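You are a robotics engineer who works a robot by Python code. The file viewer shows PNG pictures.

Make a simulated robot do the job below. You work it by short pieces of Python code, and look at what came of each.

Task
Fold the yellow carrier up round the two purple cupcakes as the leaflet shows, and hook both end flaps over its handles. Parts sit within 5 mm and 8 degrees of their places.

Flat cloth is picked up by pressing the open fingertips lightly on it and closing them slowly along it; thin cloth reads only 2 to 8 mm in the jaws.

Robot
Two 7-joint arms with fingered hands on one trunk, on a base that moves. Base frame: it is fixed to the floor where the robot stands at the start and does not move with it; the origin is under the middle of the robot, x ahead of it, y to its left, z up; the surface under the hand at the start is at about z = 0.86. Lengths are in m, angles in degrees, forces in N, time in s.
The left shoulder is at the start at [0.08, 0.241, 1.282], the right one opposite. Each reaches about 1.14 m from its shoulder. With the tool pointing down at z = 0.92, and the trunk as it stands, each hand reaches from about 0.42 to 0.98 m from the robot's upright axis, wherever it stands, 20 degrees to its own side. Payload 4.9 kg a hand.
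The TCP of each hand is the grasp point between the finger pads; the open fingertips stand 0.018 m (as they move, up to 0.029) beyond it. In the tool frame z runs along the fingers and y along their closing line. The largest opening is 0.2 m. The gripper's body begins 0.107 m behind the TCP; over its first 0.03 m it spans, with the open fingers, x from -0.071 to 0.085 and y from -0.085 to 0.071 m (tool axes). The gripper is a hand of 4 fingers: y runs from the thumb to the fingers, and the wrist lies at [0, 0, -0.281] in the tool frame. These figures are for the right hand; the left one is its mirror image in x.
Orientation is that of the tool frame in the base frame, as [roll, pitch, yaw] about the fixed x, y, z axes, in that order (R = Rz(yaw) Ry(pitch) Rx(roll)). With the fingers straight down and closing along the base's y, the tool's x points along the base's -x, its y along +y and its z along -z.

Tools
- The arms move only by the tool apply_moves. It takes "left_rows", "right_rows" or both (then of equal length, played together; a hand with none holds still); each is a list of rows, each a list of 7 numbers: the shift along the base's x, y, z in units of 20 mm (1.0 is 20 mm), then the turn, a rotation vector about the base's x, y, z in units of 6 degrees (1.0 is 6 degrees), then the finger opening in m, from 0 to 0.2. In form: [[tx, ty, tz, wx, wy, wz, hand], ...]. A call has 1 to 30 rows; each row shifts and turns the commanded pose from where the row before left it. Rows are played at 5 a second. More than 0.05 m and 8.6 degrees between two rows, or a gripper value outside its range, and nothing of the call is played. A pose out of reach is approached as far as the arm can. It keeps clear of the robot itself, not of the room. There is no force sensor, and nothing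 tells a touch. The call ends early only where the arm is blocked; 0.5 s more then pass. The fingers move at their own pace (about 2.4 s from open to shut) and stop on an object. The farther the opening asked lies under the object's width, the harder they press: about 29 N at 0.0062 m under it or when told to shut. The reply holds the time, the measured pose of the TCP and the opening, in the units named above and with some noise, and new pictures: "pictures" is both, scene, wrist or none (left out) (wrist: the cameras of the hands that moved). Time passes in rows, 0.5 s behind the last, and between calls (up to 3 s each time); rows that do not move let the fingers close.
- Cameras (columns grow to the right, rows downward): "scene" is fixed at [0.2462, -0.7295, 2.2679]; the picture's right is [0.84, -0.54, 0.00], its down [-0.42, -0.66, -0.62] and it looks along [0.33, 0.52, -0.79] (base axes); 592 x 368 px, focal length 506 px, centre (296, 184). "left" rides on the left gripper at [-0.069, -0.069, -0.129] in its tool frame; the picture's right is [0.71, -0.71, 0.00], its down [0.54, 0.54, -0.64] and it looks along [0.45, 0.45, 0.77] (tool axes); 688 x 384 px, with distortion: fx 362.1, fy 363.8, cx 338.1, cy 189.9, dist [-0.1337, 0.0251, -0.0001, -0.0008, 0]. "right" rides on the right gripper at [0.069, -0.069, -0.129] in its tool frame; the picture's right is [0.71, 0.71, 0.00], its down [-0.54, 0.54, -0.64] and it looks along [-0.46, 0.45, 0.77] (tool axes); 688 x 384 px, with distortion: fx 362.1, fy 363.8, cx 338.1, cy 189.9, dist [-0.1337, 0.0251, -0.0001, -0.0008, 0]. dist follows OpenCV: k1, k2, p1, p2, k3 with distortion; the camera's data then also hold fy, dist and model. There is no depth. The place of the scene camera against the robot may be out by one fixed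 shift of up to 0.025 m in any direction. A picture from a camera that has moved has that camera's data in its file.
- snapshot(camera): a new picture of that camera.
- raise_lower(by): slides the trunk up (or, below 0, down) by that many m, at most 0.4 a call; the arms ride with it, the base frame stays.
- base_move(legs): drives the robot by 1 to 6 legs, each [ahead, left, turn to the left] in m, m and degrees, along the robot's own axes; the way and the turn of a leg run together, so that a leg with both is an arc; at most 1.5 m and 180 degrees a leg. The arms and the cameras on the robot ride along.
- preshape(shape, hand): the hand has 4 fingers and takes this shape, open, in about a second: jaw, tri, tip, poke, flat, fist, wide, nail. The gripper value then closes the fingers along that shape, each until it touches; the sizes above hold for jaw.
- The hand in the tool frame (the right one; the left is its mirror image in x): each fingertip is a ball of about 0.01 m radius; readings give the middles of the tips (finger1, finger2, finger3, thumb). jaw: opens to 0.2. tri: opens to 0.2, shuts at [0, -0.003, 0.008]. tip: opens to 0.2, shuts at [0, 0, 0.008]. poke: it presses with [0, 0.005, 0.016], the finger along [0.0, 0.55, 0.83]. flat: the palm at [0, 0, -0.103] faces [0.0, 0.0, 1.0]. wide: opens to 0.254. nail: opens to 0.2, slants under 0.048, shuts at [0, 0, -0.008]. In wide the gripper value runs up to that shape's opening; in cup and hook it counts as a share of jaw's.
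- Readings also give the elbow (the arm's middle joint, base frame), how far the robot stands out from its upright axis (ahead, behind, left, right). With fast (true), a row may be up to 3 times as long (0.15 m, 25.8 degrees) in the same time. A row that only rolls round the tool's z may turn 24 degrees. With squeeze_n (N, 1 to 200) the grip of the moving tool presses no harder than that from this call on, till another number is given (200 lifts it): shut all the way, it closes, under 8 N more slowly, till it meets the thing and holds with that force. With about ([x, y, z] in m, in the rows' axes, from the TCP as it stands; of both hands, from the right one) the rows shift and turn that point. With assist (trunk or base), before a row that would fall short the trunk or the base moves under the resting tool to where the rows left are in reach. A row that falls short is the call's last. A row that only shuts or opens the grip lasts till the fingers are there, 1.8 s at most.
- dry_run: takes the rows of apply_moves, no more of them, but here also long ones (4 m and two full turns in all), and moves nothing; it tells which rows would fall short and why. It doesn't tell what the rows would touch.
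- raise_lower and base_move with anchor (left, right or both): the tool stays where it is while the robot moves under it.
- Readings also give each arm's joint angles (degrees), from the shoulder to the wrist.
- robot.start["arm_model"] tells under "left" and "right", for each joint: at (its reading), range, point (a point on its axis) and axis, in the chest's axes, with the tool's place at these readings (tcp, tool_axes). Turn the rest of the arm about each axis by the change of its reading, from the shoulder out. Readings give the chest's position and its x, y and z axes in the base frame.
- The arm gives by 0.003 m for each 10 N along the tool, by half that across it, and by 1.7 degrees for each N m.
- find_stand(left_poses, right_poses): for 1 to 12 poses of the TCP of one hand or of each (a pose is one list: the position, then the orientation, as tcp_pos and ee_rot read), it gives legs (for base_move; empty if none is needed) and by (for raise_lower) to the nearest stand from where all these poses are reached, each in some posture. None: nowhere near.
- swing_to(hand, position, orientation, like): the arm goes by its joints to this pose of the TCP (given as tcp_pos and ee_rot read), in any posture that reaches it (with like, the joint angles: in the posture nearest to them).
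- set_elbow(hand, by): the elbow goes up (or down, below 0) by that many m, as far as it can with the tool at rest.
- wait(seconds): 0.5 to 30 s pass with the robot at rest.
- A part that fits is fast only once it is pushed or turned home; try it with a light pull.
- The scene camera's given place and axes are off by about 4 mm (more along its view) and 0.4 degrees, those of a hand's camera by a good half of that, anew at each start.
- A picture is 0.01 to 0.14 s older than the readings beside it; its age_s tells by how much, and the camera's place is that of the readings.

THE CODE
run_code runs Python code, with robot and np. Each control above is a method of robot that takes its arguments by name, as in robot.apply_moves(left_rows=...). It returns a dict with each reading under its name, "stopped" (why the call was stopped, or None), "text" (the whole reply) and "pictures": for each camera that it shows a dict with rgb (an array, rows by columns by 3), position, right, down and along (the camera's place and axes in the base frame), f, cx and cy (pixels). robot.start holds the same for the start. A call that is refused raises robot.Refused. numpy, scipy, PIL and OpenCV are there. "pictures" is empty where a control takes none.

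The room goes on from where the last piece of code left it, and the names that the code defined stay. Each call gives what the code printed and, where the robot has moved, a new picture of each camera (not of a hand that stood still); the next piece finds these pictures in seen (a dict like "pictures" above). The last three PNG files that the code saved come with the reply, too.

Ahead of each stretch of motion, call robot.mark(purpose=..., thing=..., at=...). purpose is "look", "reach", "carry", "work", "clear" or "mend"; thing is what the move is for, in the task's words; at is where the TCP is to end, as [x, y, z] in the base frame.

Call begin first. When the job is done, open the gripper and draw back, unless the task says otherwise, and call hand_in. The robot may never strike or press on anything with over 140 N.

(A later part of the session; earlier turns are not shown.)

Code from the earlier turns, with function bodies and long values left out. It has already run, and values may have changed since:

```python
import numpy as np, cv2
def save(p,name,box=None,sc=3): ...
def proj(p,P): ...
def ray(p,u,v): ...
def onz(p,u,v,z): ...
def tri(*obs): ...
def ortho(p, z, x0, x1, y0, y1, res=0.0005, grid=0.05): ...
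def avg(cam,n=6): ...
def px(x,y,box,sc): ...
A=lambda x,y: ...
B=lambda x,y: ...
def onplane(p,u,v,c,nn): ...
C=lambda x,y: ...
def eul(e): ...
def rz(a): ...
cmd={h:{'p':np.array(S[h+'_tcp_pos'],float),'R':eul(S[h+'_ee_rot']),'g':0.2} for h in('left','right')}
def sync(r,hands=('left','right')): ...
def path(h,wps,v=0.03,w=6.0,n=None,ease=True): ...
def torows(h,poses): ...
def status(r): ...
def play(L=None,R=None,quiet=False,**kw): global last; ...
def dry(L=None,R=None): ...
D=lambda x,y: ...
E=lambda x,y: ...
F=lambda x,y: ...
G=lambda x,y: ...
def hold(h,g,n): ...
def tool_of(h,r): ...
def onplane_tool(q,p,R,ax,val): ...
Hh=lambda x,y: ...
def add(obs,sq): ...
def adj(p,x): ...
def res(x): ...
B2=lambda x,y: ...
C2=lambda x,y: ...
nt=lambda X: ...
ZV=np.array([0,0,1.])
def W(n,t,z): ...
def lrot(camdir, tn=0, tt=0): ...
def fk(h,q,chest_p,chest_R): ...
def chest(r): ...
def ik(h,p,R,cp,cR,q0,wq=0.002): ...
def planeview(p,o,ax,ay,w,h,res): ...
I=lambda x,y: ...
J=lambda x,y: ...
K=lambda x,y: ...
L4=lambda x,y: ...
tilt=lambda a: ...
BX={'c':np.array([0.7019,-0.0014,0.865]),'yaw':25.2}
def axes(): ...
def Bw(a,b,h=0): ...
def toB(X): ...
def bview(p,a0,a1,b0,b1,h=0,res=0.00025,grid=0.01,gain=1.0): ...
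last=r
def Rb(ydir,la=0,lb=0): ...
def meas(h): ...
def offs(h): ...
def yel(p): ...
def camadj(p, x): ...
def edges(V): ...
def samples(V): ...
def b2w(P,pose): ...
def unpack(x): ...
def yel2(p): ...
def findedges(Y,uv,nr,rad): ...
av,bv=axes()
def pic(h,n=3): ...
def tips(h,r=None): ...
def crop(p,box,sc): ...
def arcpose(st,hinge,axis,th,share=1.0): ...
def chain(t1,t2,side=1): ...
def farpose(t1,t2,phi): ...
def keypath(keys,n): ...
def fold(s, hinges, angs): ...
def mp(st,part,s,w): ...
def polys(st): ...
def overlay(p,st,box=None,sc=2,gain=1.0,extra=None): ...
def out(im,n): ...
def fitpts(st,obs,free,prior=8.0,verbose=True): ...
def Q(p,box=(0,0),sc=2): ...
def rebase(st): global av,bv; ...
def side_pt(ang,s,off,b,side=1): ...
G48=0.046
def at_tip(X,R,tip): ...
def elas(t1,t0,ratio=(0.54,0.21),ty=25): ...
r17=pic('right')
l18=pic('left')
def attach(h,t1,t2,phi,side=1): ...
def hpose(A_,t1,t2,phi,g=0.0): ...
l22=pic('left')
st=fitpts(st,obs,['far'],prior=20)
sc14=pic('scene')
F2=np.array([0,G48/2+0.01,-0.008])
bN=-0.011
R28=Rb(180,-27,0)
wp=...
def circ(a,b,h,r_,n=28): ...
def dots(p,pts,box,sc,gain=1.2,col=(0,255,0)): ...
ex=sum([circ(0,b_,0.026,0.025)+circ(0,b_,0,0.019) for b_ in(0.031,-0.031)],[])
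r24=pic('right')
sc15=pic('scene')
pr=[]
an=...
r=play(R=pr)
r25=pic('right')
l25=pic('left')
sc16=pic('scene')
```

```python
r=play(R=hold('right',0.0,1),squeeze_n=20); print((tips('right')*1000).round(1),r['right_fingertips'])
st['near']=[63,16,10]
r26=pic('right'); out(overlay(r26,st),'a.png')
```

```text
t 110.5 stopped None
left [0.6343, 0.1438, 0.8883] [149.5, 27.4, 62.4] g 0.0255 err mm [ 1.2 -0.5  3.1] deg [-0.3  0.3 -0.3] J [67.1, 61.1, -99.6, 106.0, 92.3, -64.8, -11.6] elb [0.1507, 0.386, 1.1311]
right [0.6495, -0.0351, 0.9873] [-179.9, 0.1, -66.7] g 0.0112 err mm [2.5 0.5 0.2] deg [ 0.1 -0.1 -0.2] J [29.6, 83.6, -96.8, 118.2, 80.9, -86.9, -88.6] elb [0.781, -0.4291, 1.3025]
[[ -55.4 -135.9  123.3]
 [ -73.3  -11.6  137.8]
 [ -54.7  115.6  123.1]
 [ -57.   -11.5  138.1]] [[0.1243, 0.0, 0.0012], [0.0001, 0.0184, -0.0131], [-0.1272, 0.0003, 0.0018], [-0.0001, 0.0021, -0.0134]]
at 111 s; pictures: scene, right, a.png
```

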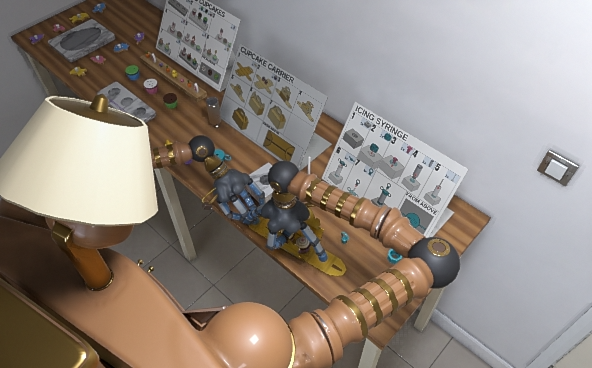

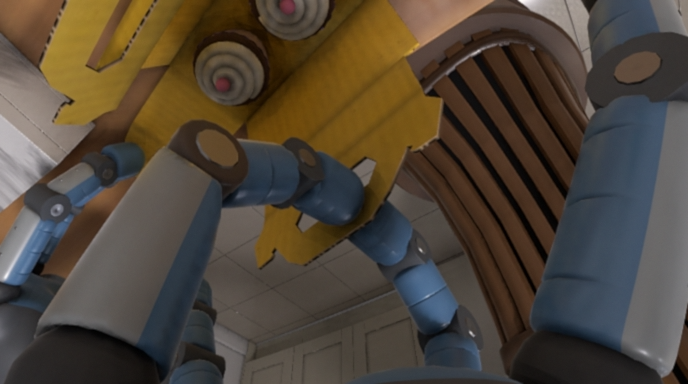

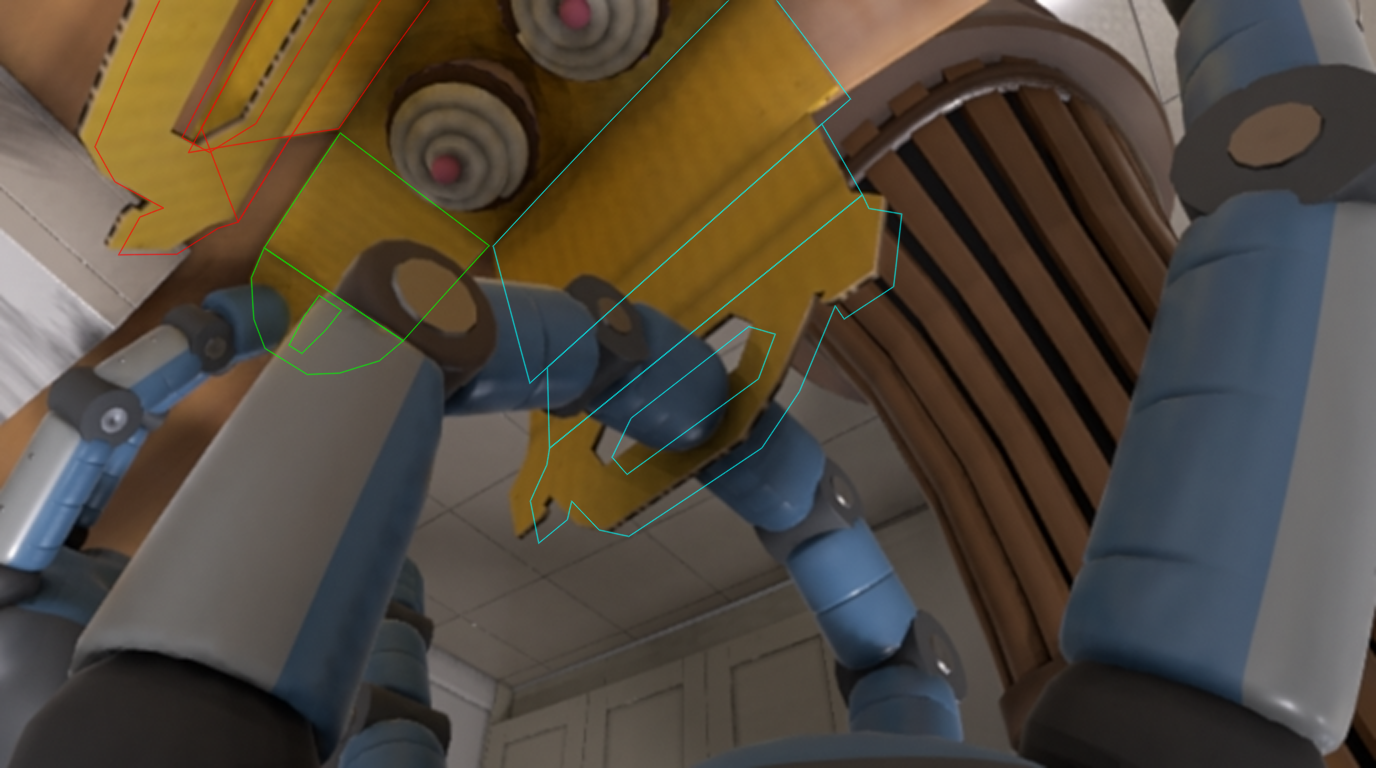

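```python
a=Q(r26)
obs=[(a(842,92),'near',102,-70),(a(883,198),'near',154.7,-66),(a(876,277),'near',174.5,-57.8),(a(518,537),'near',174.5,57.8),(a(510,496),'near',154.7,66),(a(606,528),'near',192.7,20.1),(a(733,316),'near',152.6,-21.3),(a(594,449),'near',162.3,28.3),(a(752,432),'near',192.7,-20.1),
(a(80,132),'far',192.7,20.1),(a(107,243),'far',174.5,57.8),(a(173,131),'far',172.6,21.8),(a(141,203),'far',167.6,44.5)]
st['near']=[66,15,8]; st=fitpts(st,obs,['near','far'],prior=4)
pT,RT=tool_of('right',last)
jm=onplane_tool(a(435,296),pT,RT,0,0.013); jd=onplane_tool(a(615,315),pT,RT,0,0.011); print(jm,jd)
def seg_d(p1,p2,q1,q2):
    P_=np.linspace(p1,p2,15)[:,None]; Q_=np.linspace(q1,q2,25)[None]; return np.linalg.norm(P_-Q_,axis=-1).min()
n0=st['near']; AT=attach('right',n0[0],n0[1],sum(n0),-1)
keys=np.array([(n0[0],n0[1],sum(n0)),(60,32,110),(58,52,116),(64,80,106),(78,98,93),(92,88,82),(105,77,74)],float)
kp=keypath(keys,22); pr=[hpose(AT,*k) for k in kp]
fh=[toB(mp(st,'far',s_,0))[[0,2]] for s_ in(137,192.7)]; q=last['right_joint angles']
for k,x in zip(kp,pr):
    Jt=[toB(x[0]+x[1].apply(v))[[0,2]] for v in([0,0.002,-0.0134],[0,jd[1],jd[2]],[0,jm[1],jm[2]],[0,-0.056,-0.115])]
    q,e,a_,pts=ik('right',x[0],x[1],*chest(last),q)
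    print(k.round(),(toB(x[0])*1000).round(),'clear mm',round(1000*min(seg_d(Jt[i],Jt[i+1],*fh) for i in range(3))-12),q.round()[4:])
```

```text
{'pose': [0, 0, 0], 'far': [67.6, 66.3, -67.9], 'near': [65.9, 18.2, 5.3], 'left': [0, 0], 'right': [0, 0]} res [1.1 1.9 2.8 0.4 0.9 0.9 0.8 0.6 5.9 0.6 2.1 1.  6.6]
[ 0.013  -0.0542 -0.0507] [ 0.011  -0.0238 -0.0222]
[65. 19. 92.] [-57. -11. 124.] clear mm 57 [ 83. -87. -91.]
[64. 22. 97.] [-55. -11. 122.] clear mm 48 [ 88. -88. -95.]
[ 62.  25. 104.] [-53. -11. 120.] clear mm 39 [  93.  -90. -100.]
[ 61.  30. 108.] [-50. -11. 117.] clear mm 31 [  97.  -92. -103.]
[ 60.  34. 111.] [-48. -11. 116.] clear mm 25 [  99.  -93. -105.]
[ 59.  40. 113.] [-45. -11. 114.] clear mm 19 [ 101.  -95. -107.]
[ 58.  45. 115.] [-41. -11. 113.] clear mm 13 [ 102.  -95. -108.]
[ 58.  51. 116.] [-38. -11. 111.] clear mm 9 [ 103.  -96. -109.]
[ 58.  57. 116.] [-35. -11. 110.] clear mm 6 [ 102.  -96. -109.]
[ 59.  63. 114.] [-31. -11. 109.] clear mm 4 [ 101.  -95. -109.]
[ 60.  68. 112.] [-27. -11. 109.] clear mm 3 [  99.  -94. -108.]
[ 62.  74. 109.] [-23. -11. 107.] clear mm 1 [  97.  -93. -107.]
[ 64.  79. 106.] [-20. -11. 106.] clear mm 0 [  95.  -91. -106.]
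[ 67.  86. 103.] [-15. -11. 103.] clear mm -2 [  92.  -90. -105.]
[71. 93. 99.] [-10. -11.  99.] clear mm -4 [  88.  -88. -103.]
[77. 98. 94.] [ -5. -11.  96.] clear mm -4 [  84.  -87. -100.]
[82. 97. 90.] [ -1. -11.  96.] clear mm -1 [ 80. -85. -97.]
[87. 92. 85.] [  3. -11.  96.] clear mm 2 [ 75. -84. -95.]
[93. 87. 81.] [  8. -11.  96.] clear mm 3 [ 71. -84. -92.]
[99. 82. 78.] [ 12. -11.  95.] clear mm 3 [ 67. -83. -90.]
[103.  79.  75.] [ 16. -11.  94.] clear mm 2 [ 64. -83. -88.]
[105.  77.  74.] [ 17. -11.  93.] clear mm 1 [ 62. -83. -88.]
at 111 s; pictures: none, as the robot has not moved
```

```python
r=play(R=pr[:12]); print(kp[11],(tips('right')*1000).round(1),r['right_fingertips'])
k=kp[11]; st['near']=[k[0],k[1],k[2]-k[0]-k[1]]
r27=pic('right'); out(overlay(r27,st),'a.png'); l27=pic('left'); out(overlay(l27,st,(0,0,450,384),3,1.3),'b.png'); sc17=pic('scene'); out(overlay(sc17,st,(220,140,400,330),6),'c.png')
```

```text
t 113.3 stopped None
left [0.6343, 0.1438, 0.8883] [149.5, 27.4, 62.4] g 0.0255 err mm [ 1.2 -0.5  3.1] deg [-0.3  0.3 -0.3] J [67.1, 61.2, -99.6, 106.1, 92.3, -64.9, -11.5] elb [0.1507, 0.386, 1.1311]
right [0.6804, -0.02, 0.9712] [160.1, 0.2, -66.6] g 0.0095 err mm [2.2 2.  1.3] deg [ 0.1  0.4 -0.1] J [25.9, 79.1, -93.9, 96.4, 97.7, -92.9, -106.7] elb [0.7749, -0.4043, 1.2652]
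[ 61.95041219  73.86274097 109.06392817] [[ -22.2 -126.1  101.7]
 [ -35.7  -10.4  126.3]
 [ -22.3  104.7  103.8]
 [ -18.8  -10.   120.9]] [[0.1161, -0.0009, 0.0066], [0.0003, 0.0203, -0.0115], [-0.1148, 0.0001, 0.0056], [-0.0001, 0.0025, -0.0122]]
at 113 s; pictures: scene, right, a.png, b.png, c.png
```

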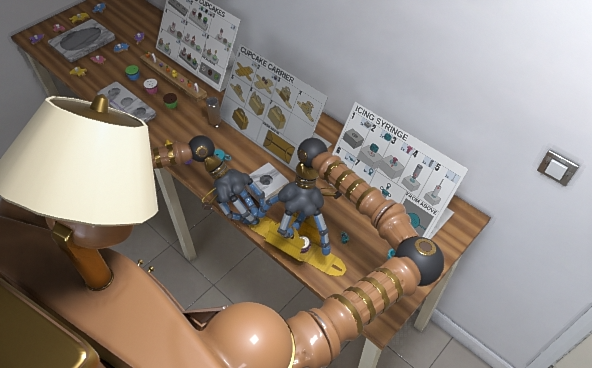

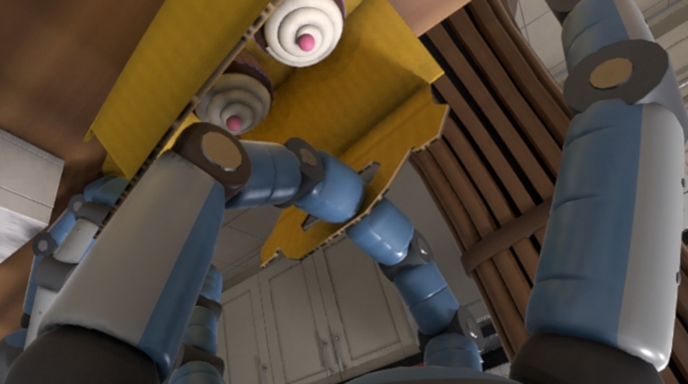

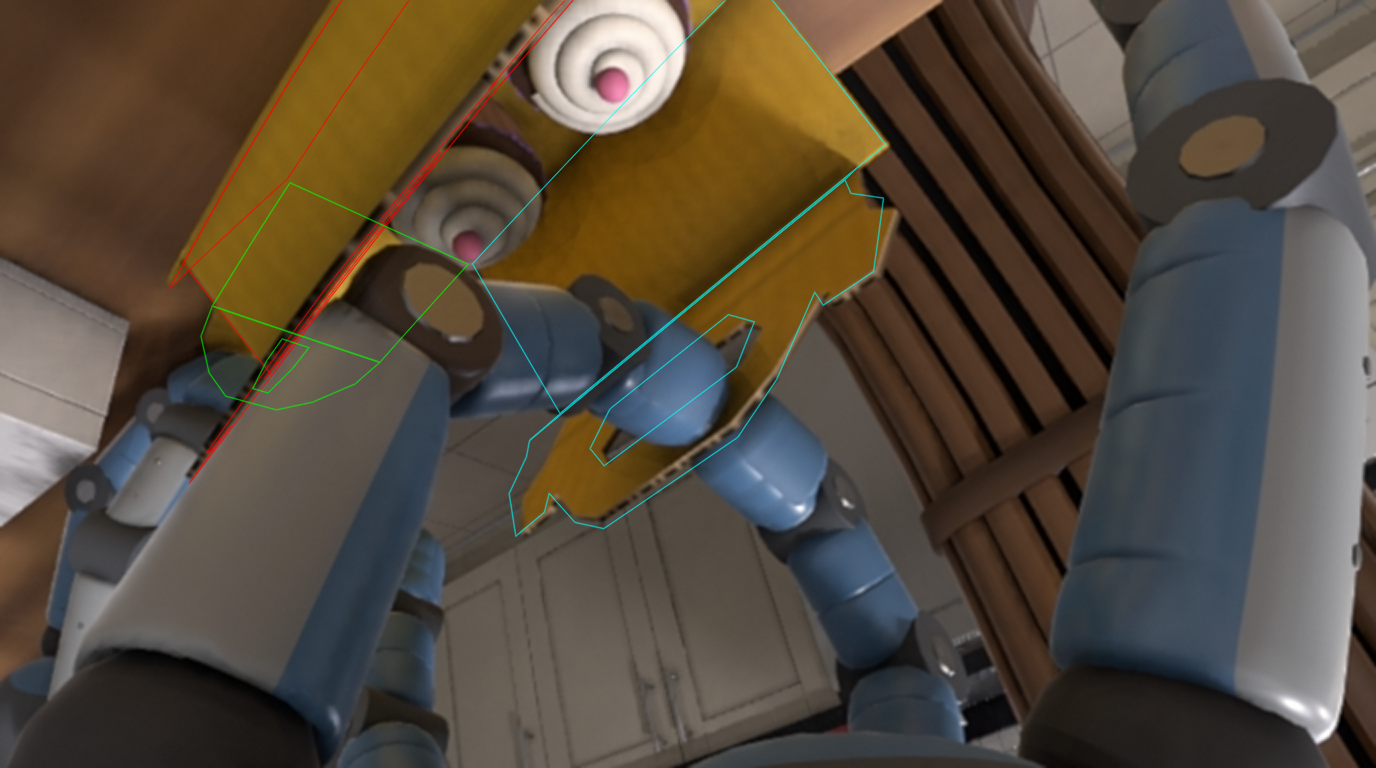

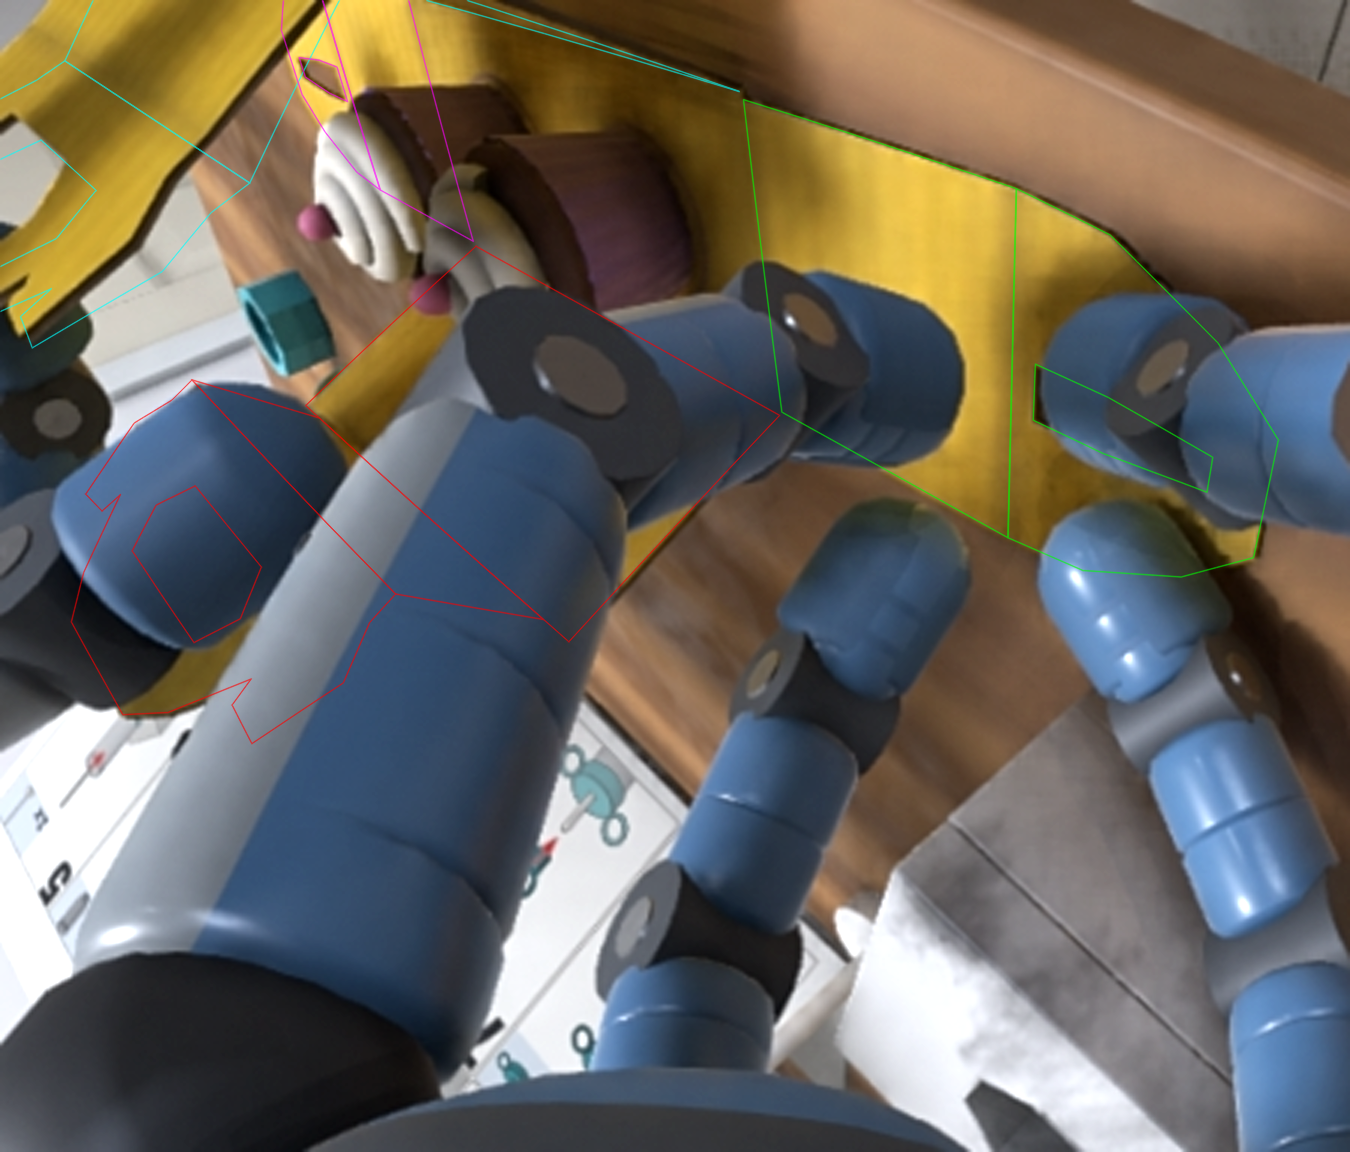

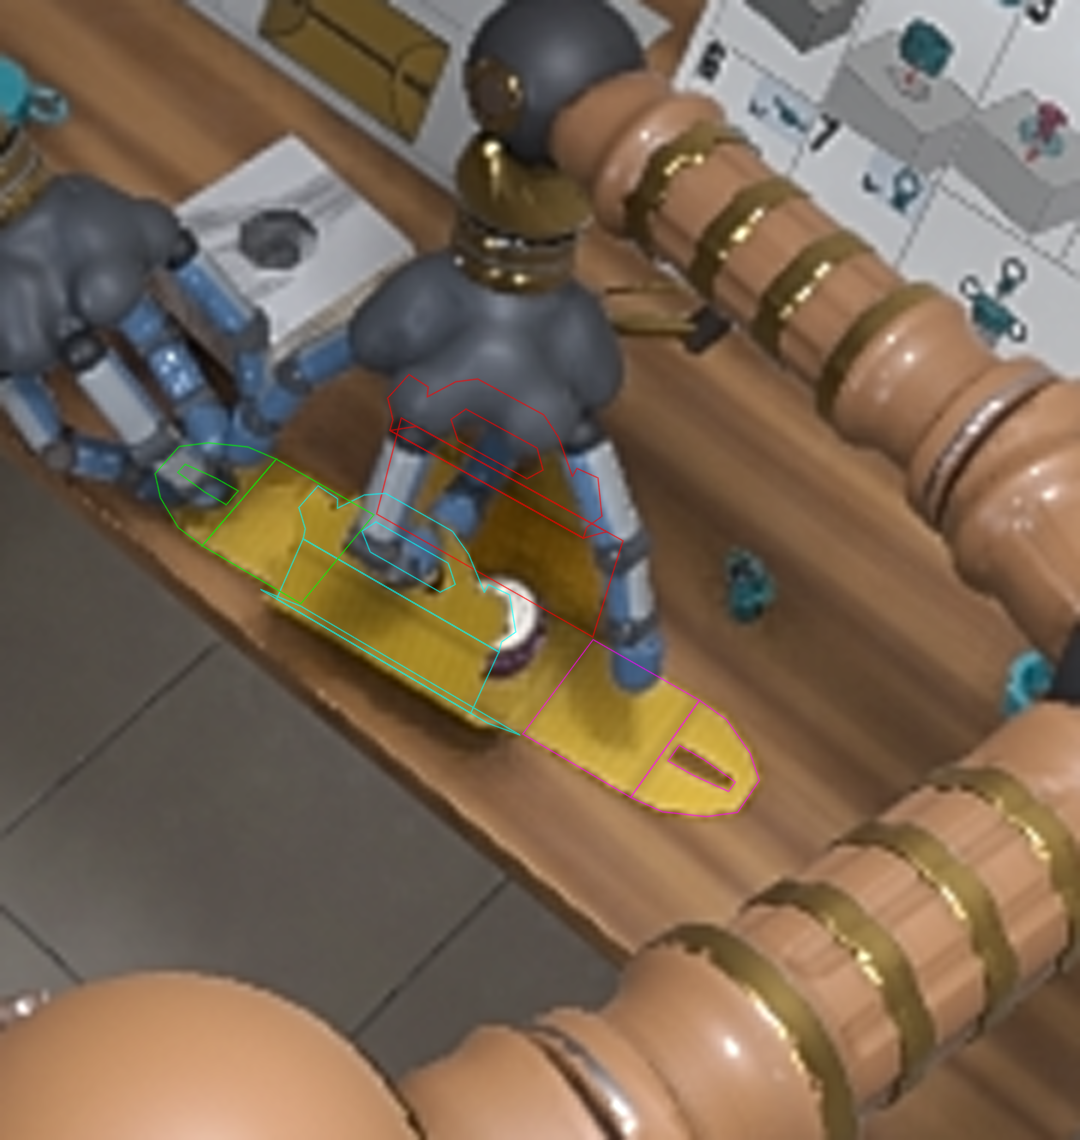

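```python
r=play(R=pr[12:]); print((tips('right')*1000).round(1),r['right_fingertips'])
st['near']=[100,82,-100]
r28=pic('right'); out(overlay(r28,st),'a.png'); l28=pic('left'); out(overlay(l28,st,(0,0,450,384),3,1.3),'b.png'); sc18=pic('scene'); out(overlay(sc18,st,(220,140,400,330),6),'c.png')
```

```text
t 115.7 stopped None
left [0.6343, 0.1439, 0.8883] [149.5, 27.4, 62.4] g 0.0254 err mm [ 1.2 -0.4  3.1] deg [-0.3  0.3 -0.3] J [67.0, 61.2, -99.6, 106.1, 92.3, -64.9, -11.5] elb [0.1507, 0.386, 1.1311]
right [0.7179, -0.0047, 0.956] [-164.5, 0.0, -66.3] g 0.0078 err mm [2.5 1.1 0.2] deg [ 0.  -0.   0.2] J [28.9, 83.8, -102.3, 116.7, 63.0, -82.5, -86.7] elb [0.7789, -0.4249, 1.2938]
[[  22.9 -127.1   87.3]
 [  -2.2  -12.    98.6]
 [  21.   103.8   88. ]
 [  14.6  -10.9  104.2]] [[0.1161, -0.0009, 0.0066], [0.0009, 0.0199, -0.0109], [-0.1148, 0.0001, 0.0056], [-0.0001, 0.0023, -0.0118]]
at 116 s; pictures: scene, right, a.png, b.png, c.png
```

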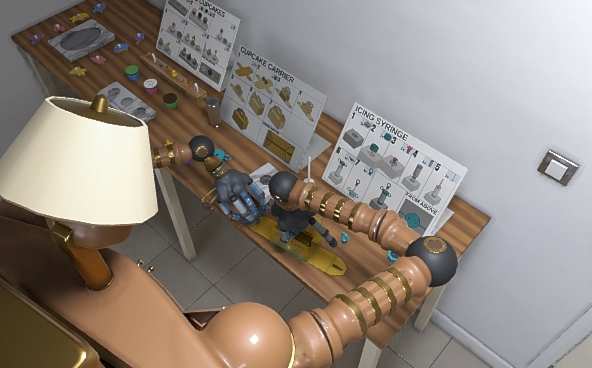

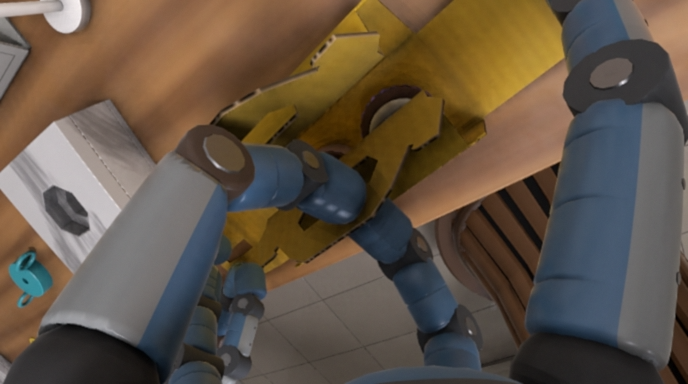

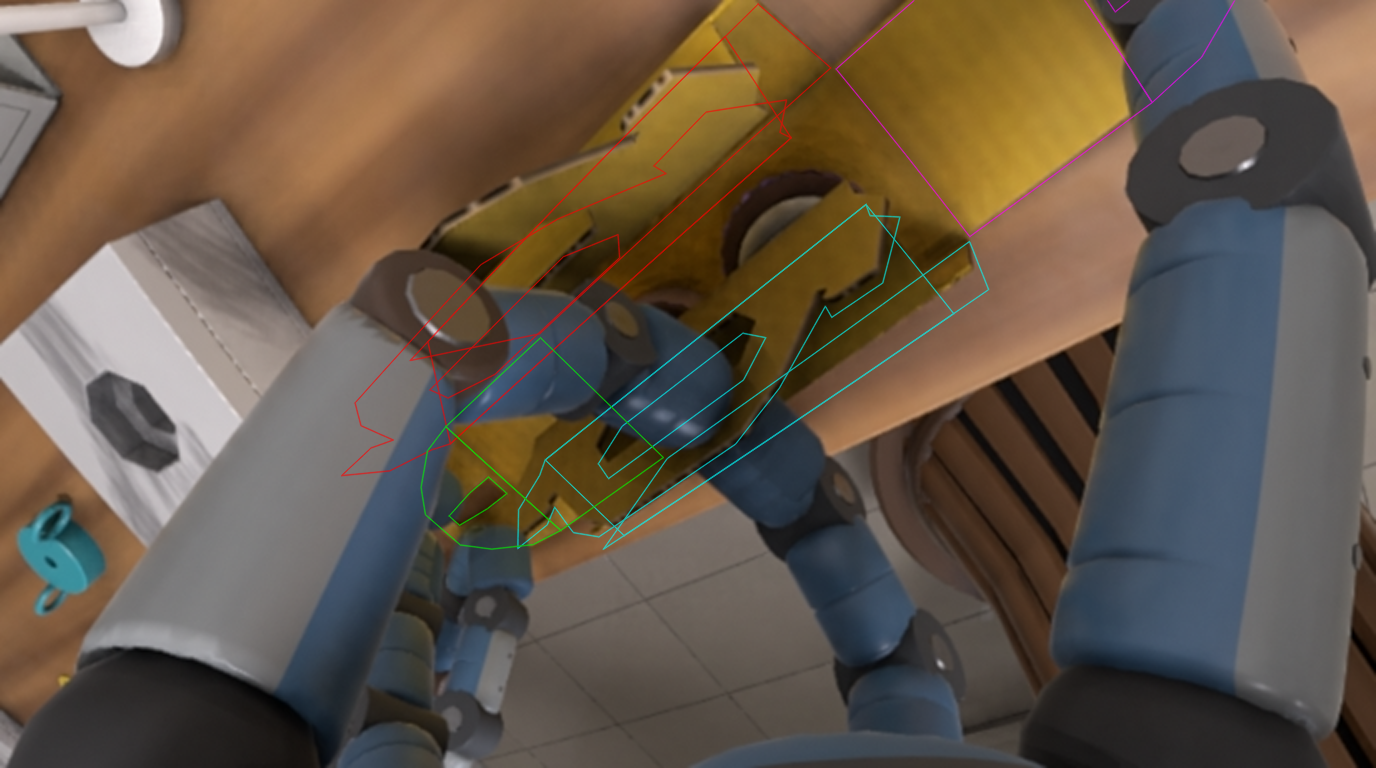

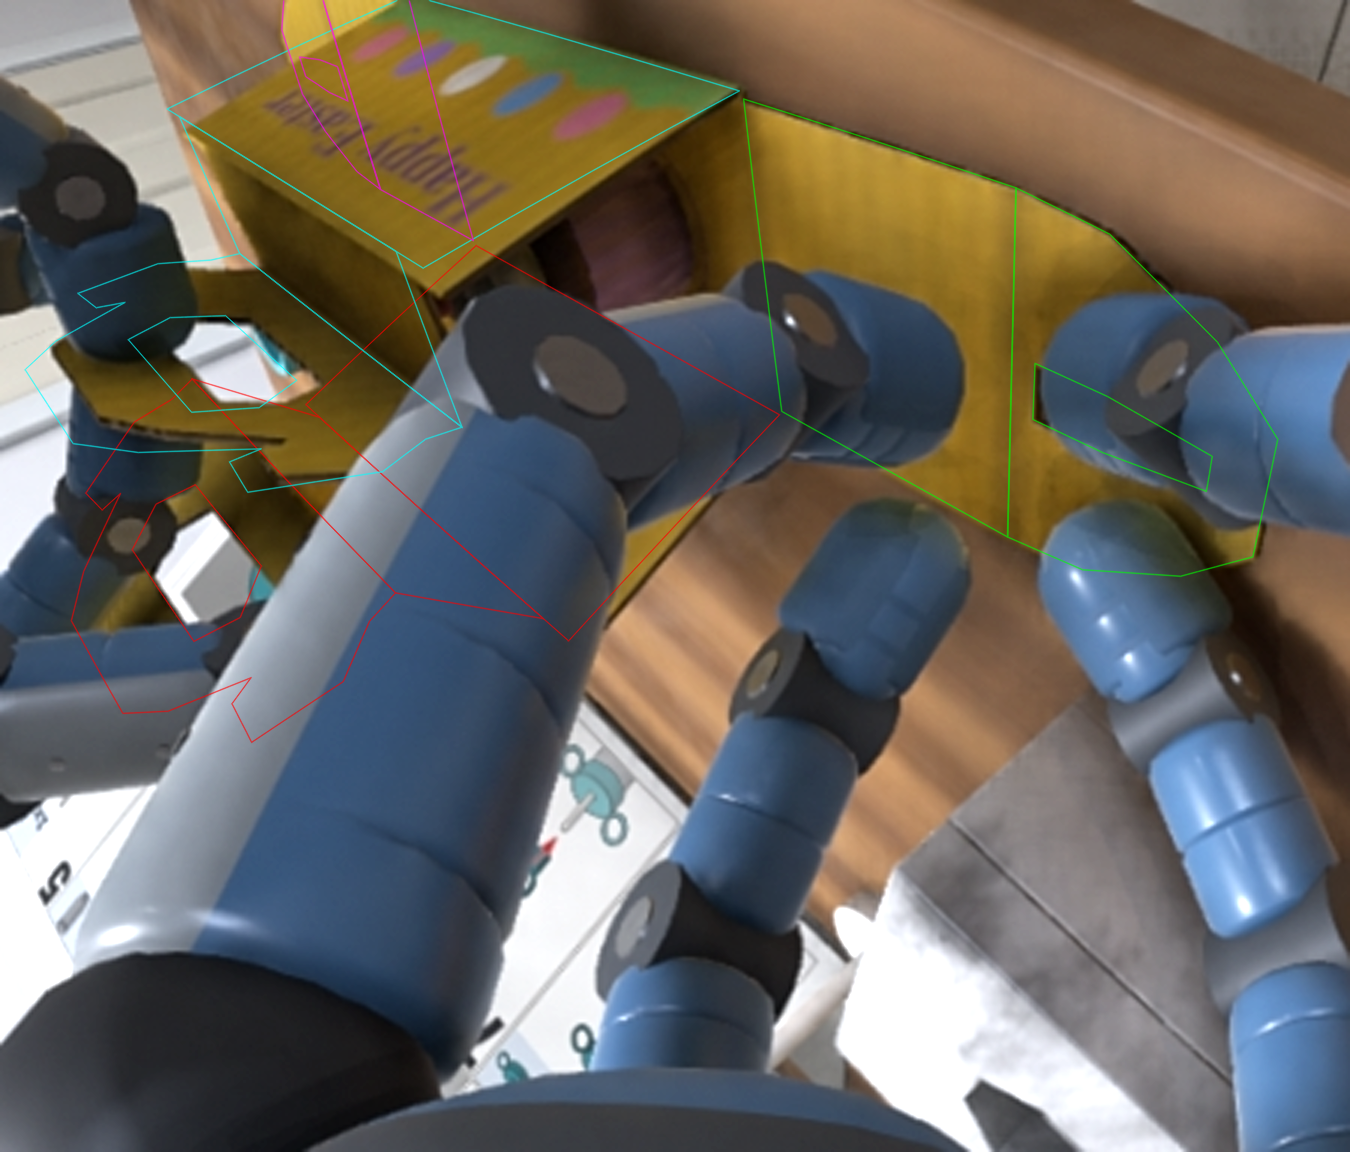

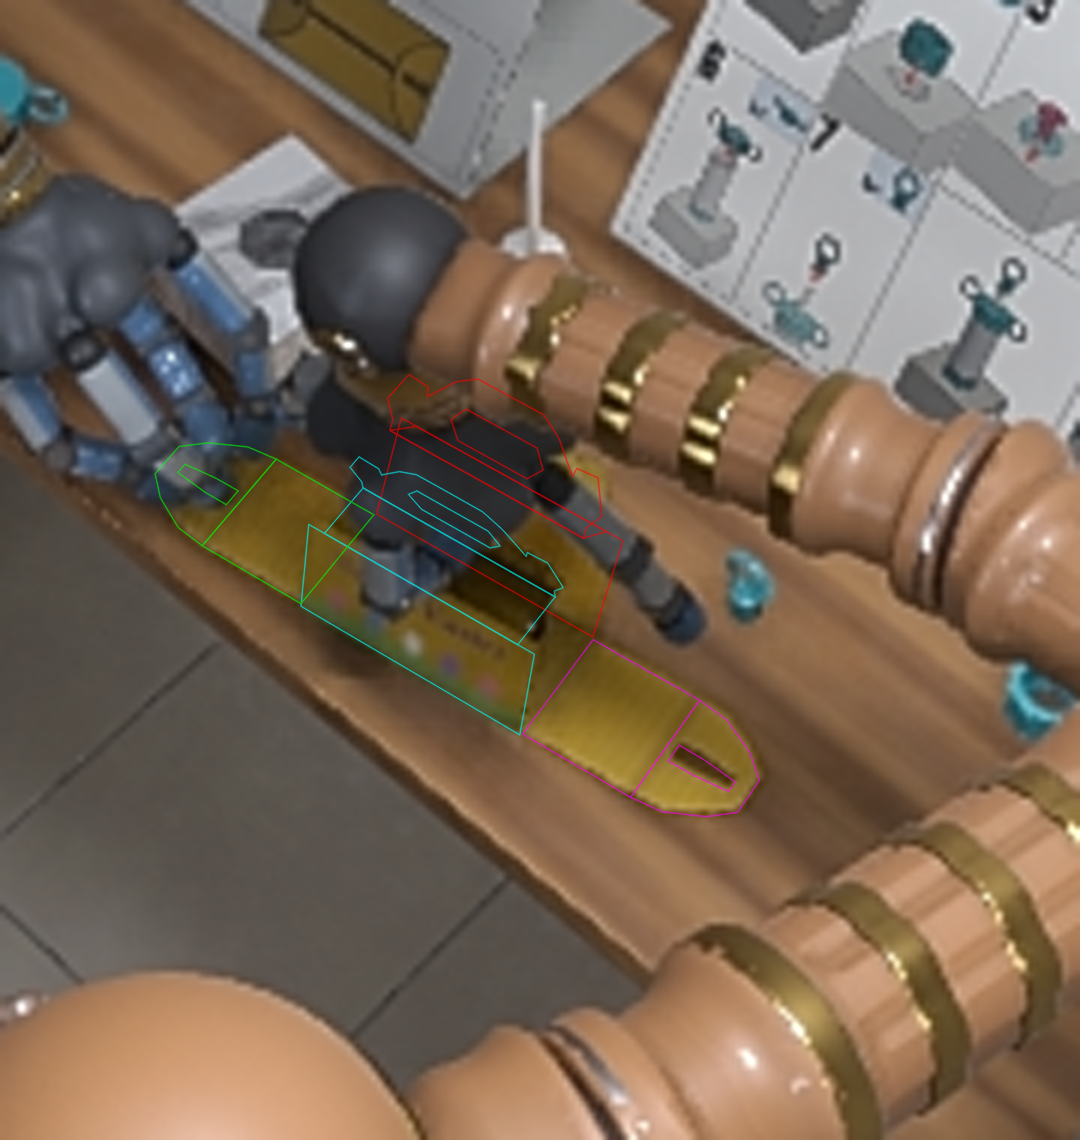

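```python
robot.mark(purpose='clear',thing='near side of the carrier',at=[float(x) for x in Bw(-0.02,0,0.19)])
kp=keypath(np.array([(105,77,74),(88,68,72),(70,62,69)],float),8)
pr=[hpose(AT,*k) for k in kp]
r=play(R=pr,quiet=True)
r=play(R=hold('right',0.046,1),quiet=True); print((tips('right')*1000).round(1))
pr=path('right',[(cmd['right']['p']+0.03*ZV-0.004*av,None,0.046),(Bw(-0.015,-0.045,0.20),Rb(165),0.06)],v=0.02)
r=play(R=pr)
st['near']=[68,68,-70]
r29=pic('right'); out(overlay(r29,st),'a.png'); l29=pic('left'); out(overlay(l29,st,(0,0,450,384),3,1.3),'b.png'); sc19=pic('scene'); out(overlay(sc19,st,(220,140,400,330),6),'c.png')
```

```text
[[ -38.4 -155.8  130.5]
 [ -68.7  -11.1  112.1]
 [ -39.3  134.7  130.2]
 [  -6.6  -11.3  137.7]]
t 121.4 stopped None
left [0.6343, 0.1439, 0.8882] [149.6, 27.4, 62.5] g 0.0256 err mm [ 1.2 -0.4  3. ] deg [-0.2  0.4 -0.3] J [67.1, 61.5, -99.3, 106.4, 92.5, -65.1, -11.2] elb [0.1475, 0.386, 1.1279]
right [0.7019, -0.0479, 1.0627] [179.9, 0.1, -81.4] g 0.0577 err mm [2.5 1.9 0.1] deg [0.1 0.1 0.1] J [33.2, 87.5, -88.4, 115.1, 88.4, -92.3, -81.2] elb [0.7811, -0.4569, 1.3283]
at 121 s; pictures: scene, right, a.png, b.png, c.png
```

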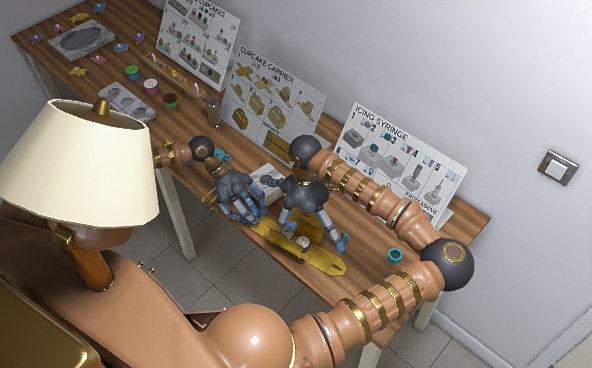

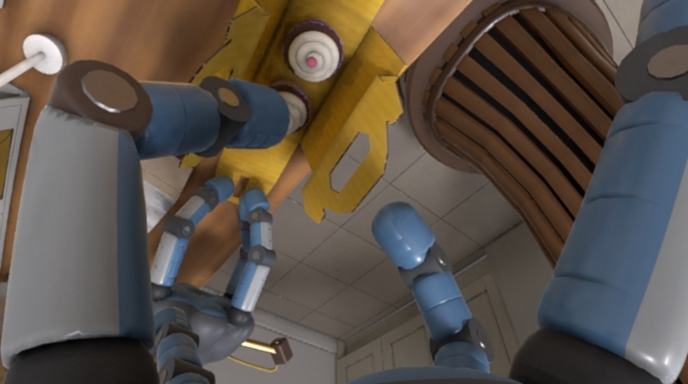

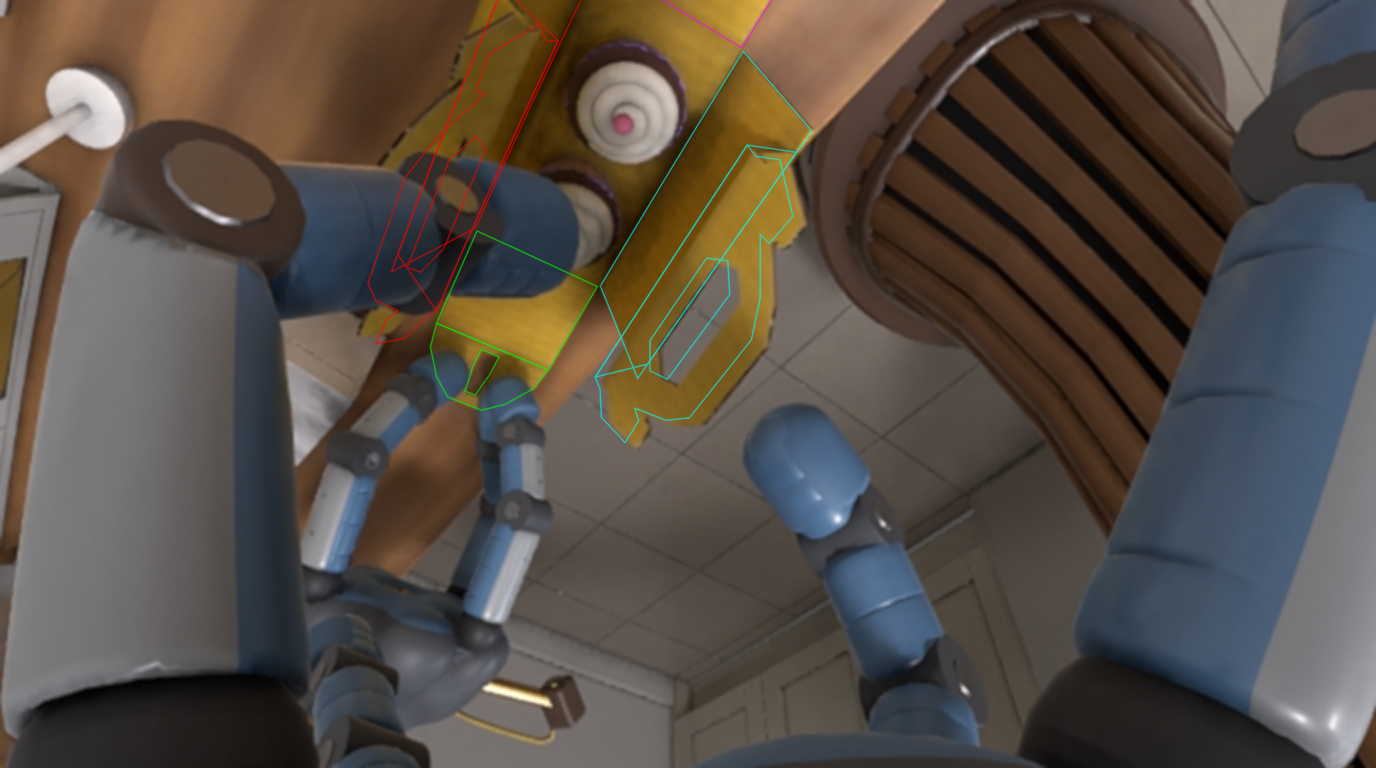

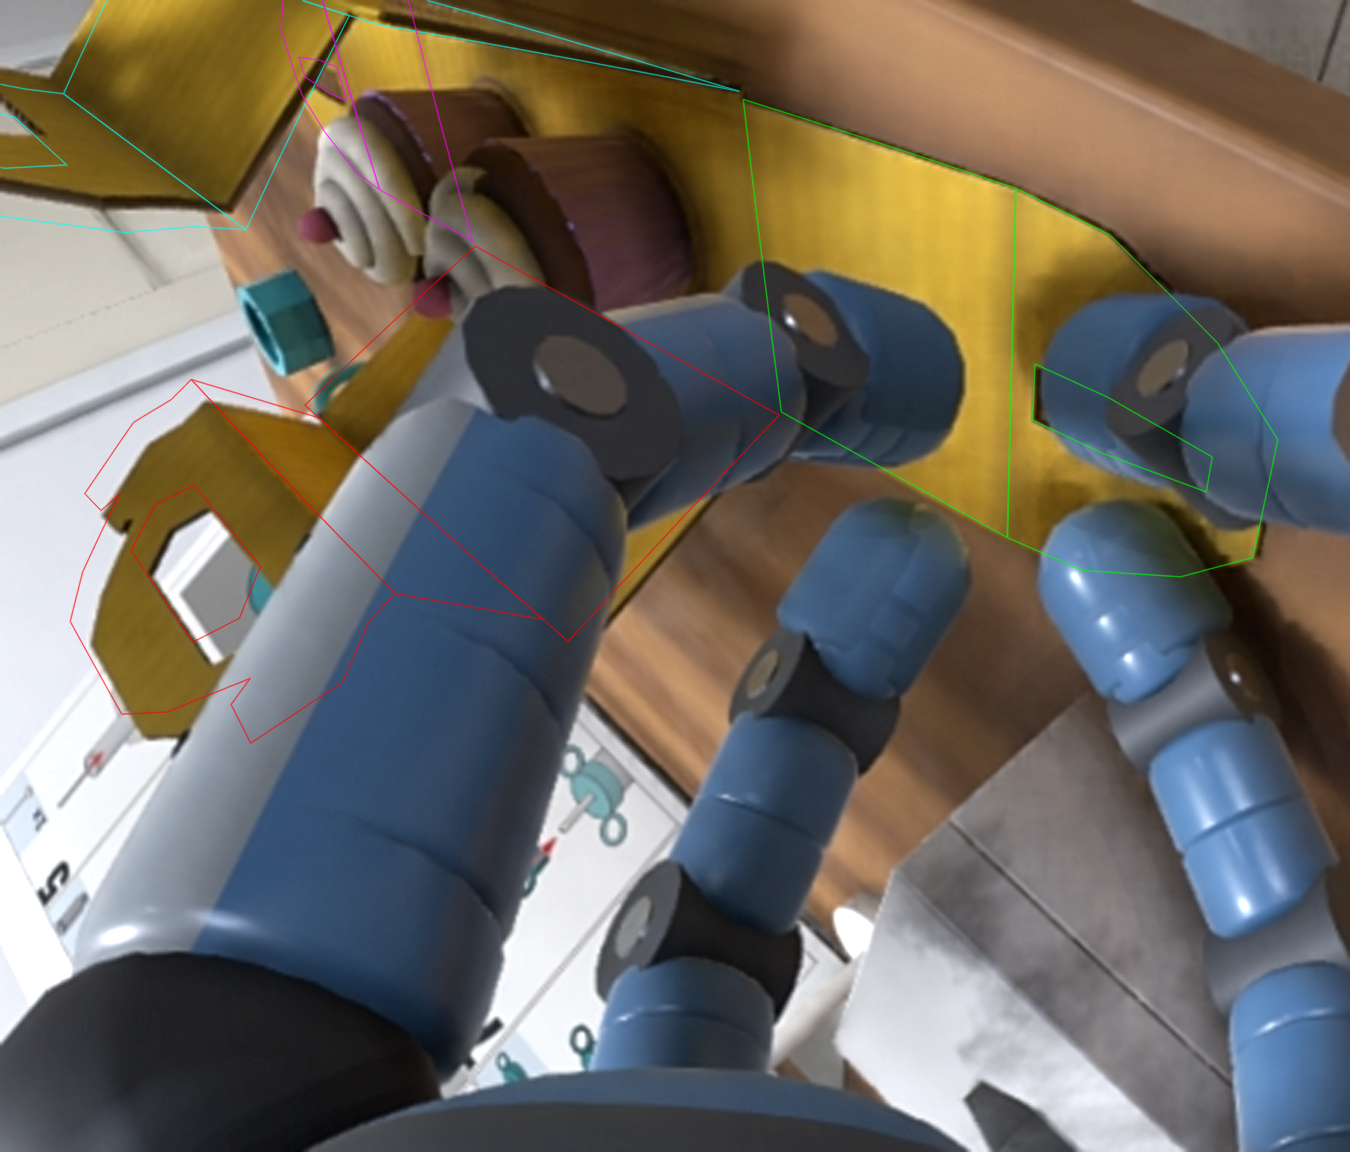

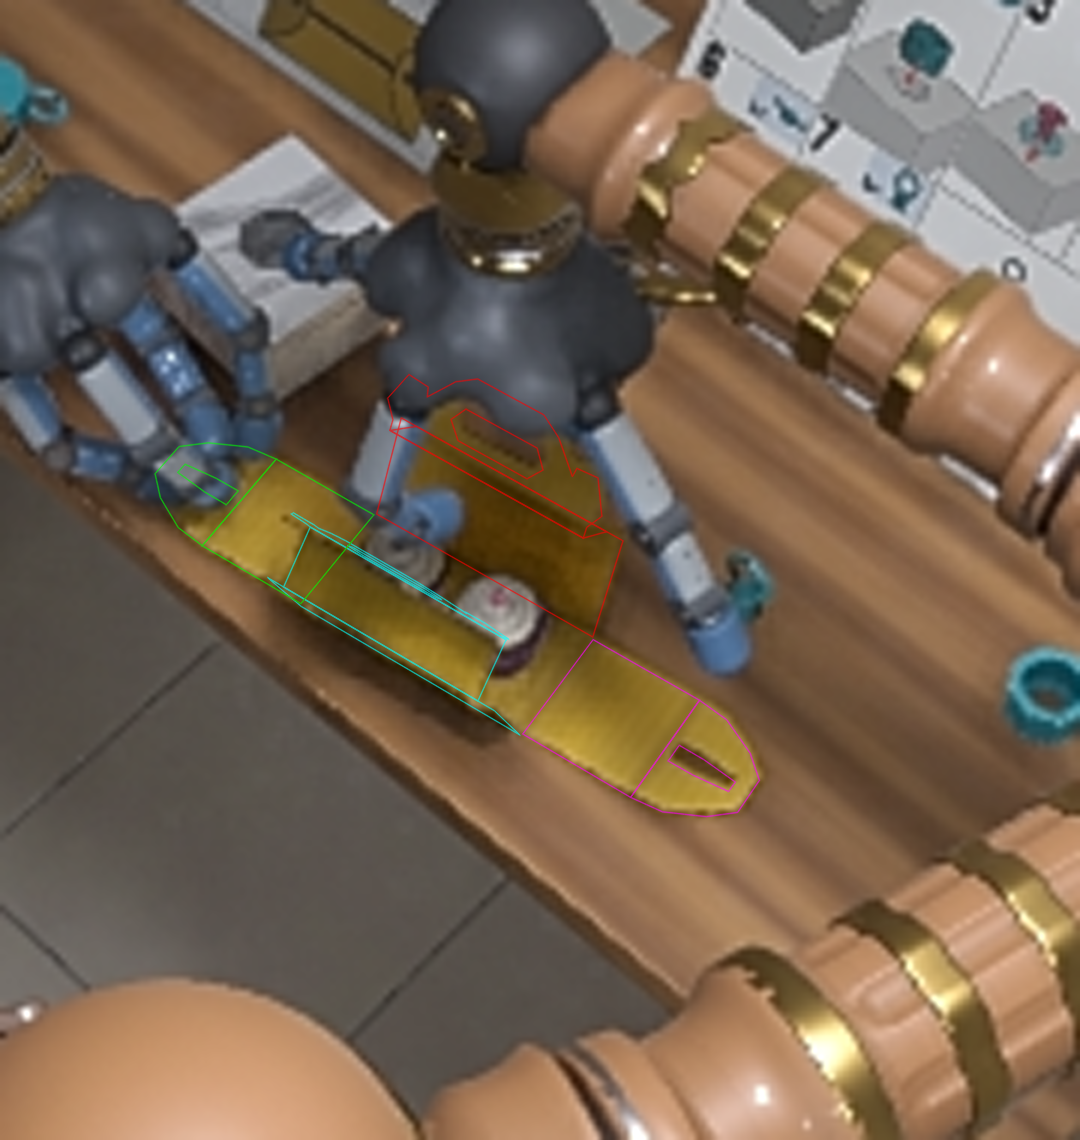

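```python
a=Q(r29); c=Q(l29,(0,0),3)
obs=[(a(811,130),'near',102,-70),(a(805,218),'near',174.5,-57.8),(a(637,447),'near',174.5,57.8),(a(704,423),'near',192.7,20.1),(a(768,345),'near',192.7,-20.1),(a(676,385),'near',172.6,21.8),(a(600,378),'near',137,60),(c(228,207),'near',137,60),(c(52,76),'near',137,-60),(c(350,14),'near',102,60),
(c(207,402),'far',137,-60),(c(103,515),'far',174.5,-57.8),(c(92,642),'far',192.7,-20.1),(c(142,737),'far',192.7,20.1),(c(150,570),'far',172.6,-21.8),(c(214,665),'far',172.6,21.8),(c(318,418),'far',102,-70),(a(362,338),'far',174.5,57.8),
(c(743,98),'left',71,-34.2),(a(743,50),'right',71,-34.2),(a(598,287),'left',71,-34.2)]
st=fitpts(st,obs,['pose','near','far'],prior=10)
for sd in('far','near'): print(sd,[(toB(mp(st,sd,s_,0))*1000).round(1)[[0,2]] for s_ in(102,137,192.7)])
print('cherry1',toB(tri(a(623,124),c(316,226))[0]).round(4),'cherry2',toB(onz(*c(433,301),BX['c'][2]+0.0503)).round(4), 'before',toB(onz(l22,*px(429,293,(0,0),3),BX['c'][2]+0.0503)).round(4))
out(dots(r29,ex,(255,0,365,140),8),'a.png'); out(dots(l29,ex,(90,10,260,120),7,1.8),'b.png'); out(dots(sc19,ex,(270,218,320,262),20,1.4),'c.png')
```

```text
{'pose': [0.1, 0.3, 0.4], 'far': [63.0, 67.7, -65.1], 'near': [67.1, 64.7, -69.8], 'left': [0, 0], 'right': [0, 0]} res [0.6 2.2 0.1 0.1 0.8 1.4 1.7 2.  2.8 2.8 0.4 0.1 0.4 0.8 0.5 0.6 0.6 1.3
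 0.3 1.6 0.3]
far [array([65.8, 58.4]), array([42.9, 84.9]), array([ 66. , 135.6])]
near [array([-61.3,  60.4]), array([-37.9,  86.5]), array([-64.2, 135.6])]
cherry1 [ 0.0011 -0.0328  0.0504] cherry2 [0.0009 0.0289 0.0503] before [-0.0011  0.0284  0.0503]
at 121 s; pictures: a.png, b.png, c.png
```

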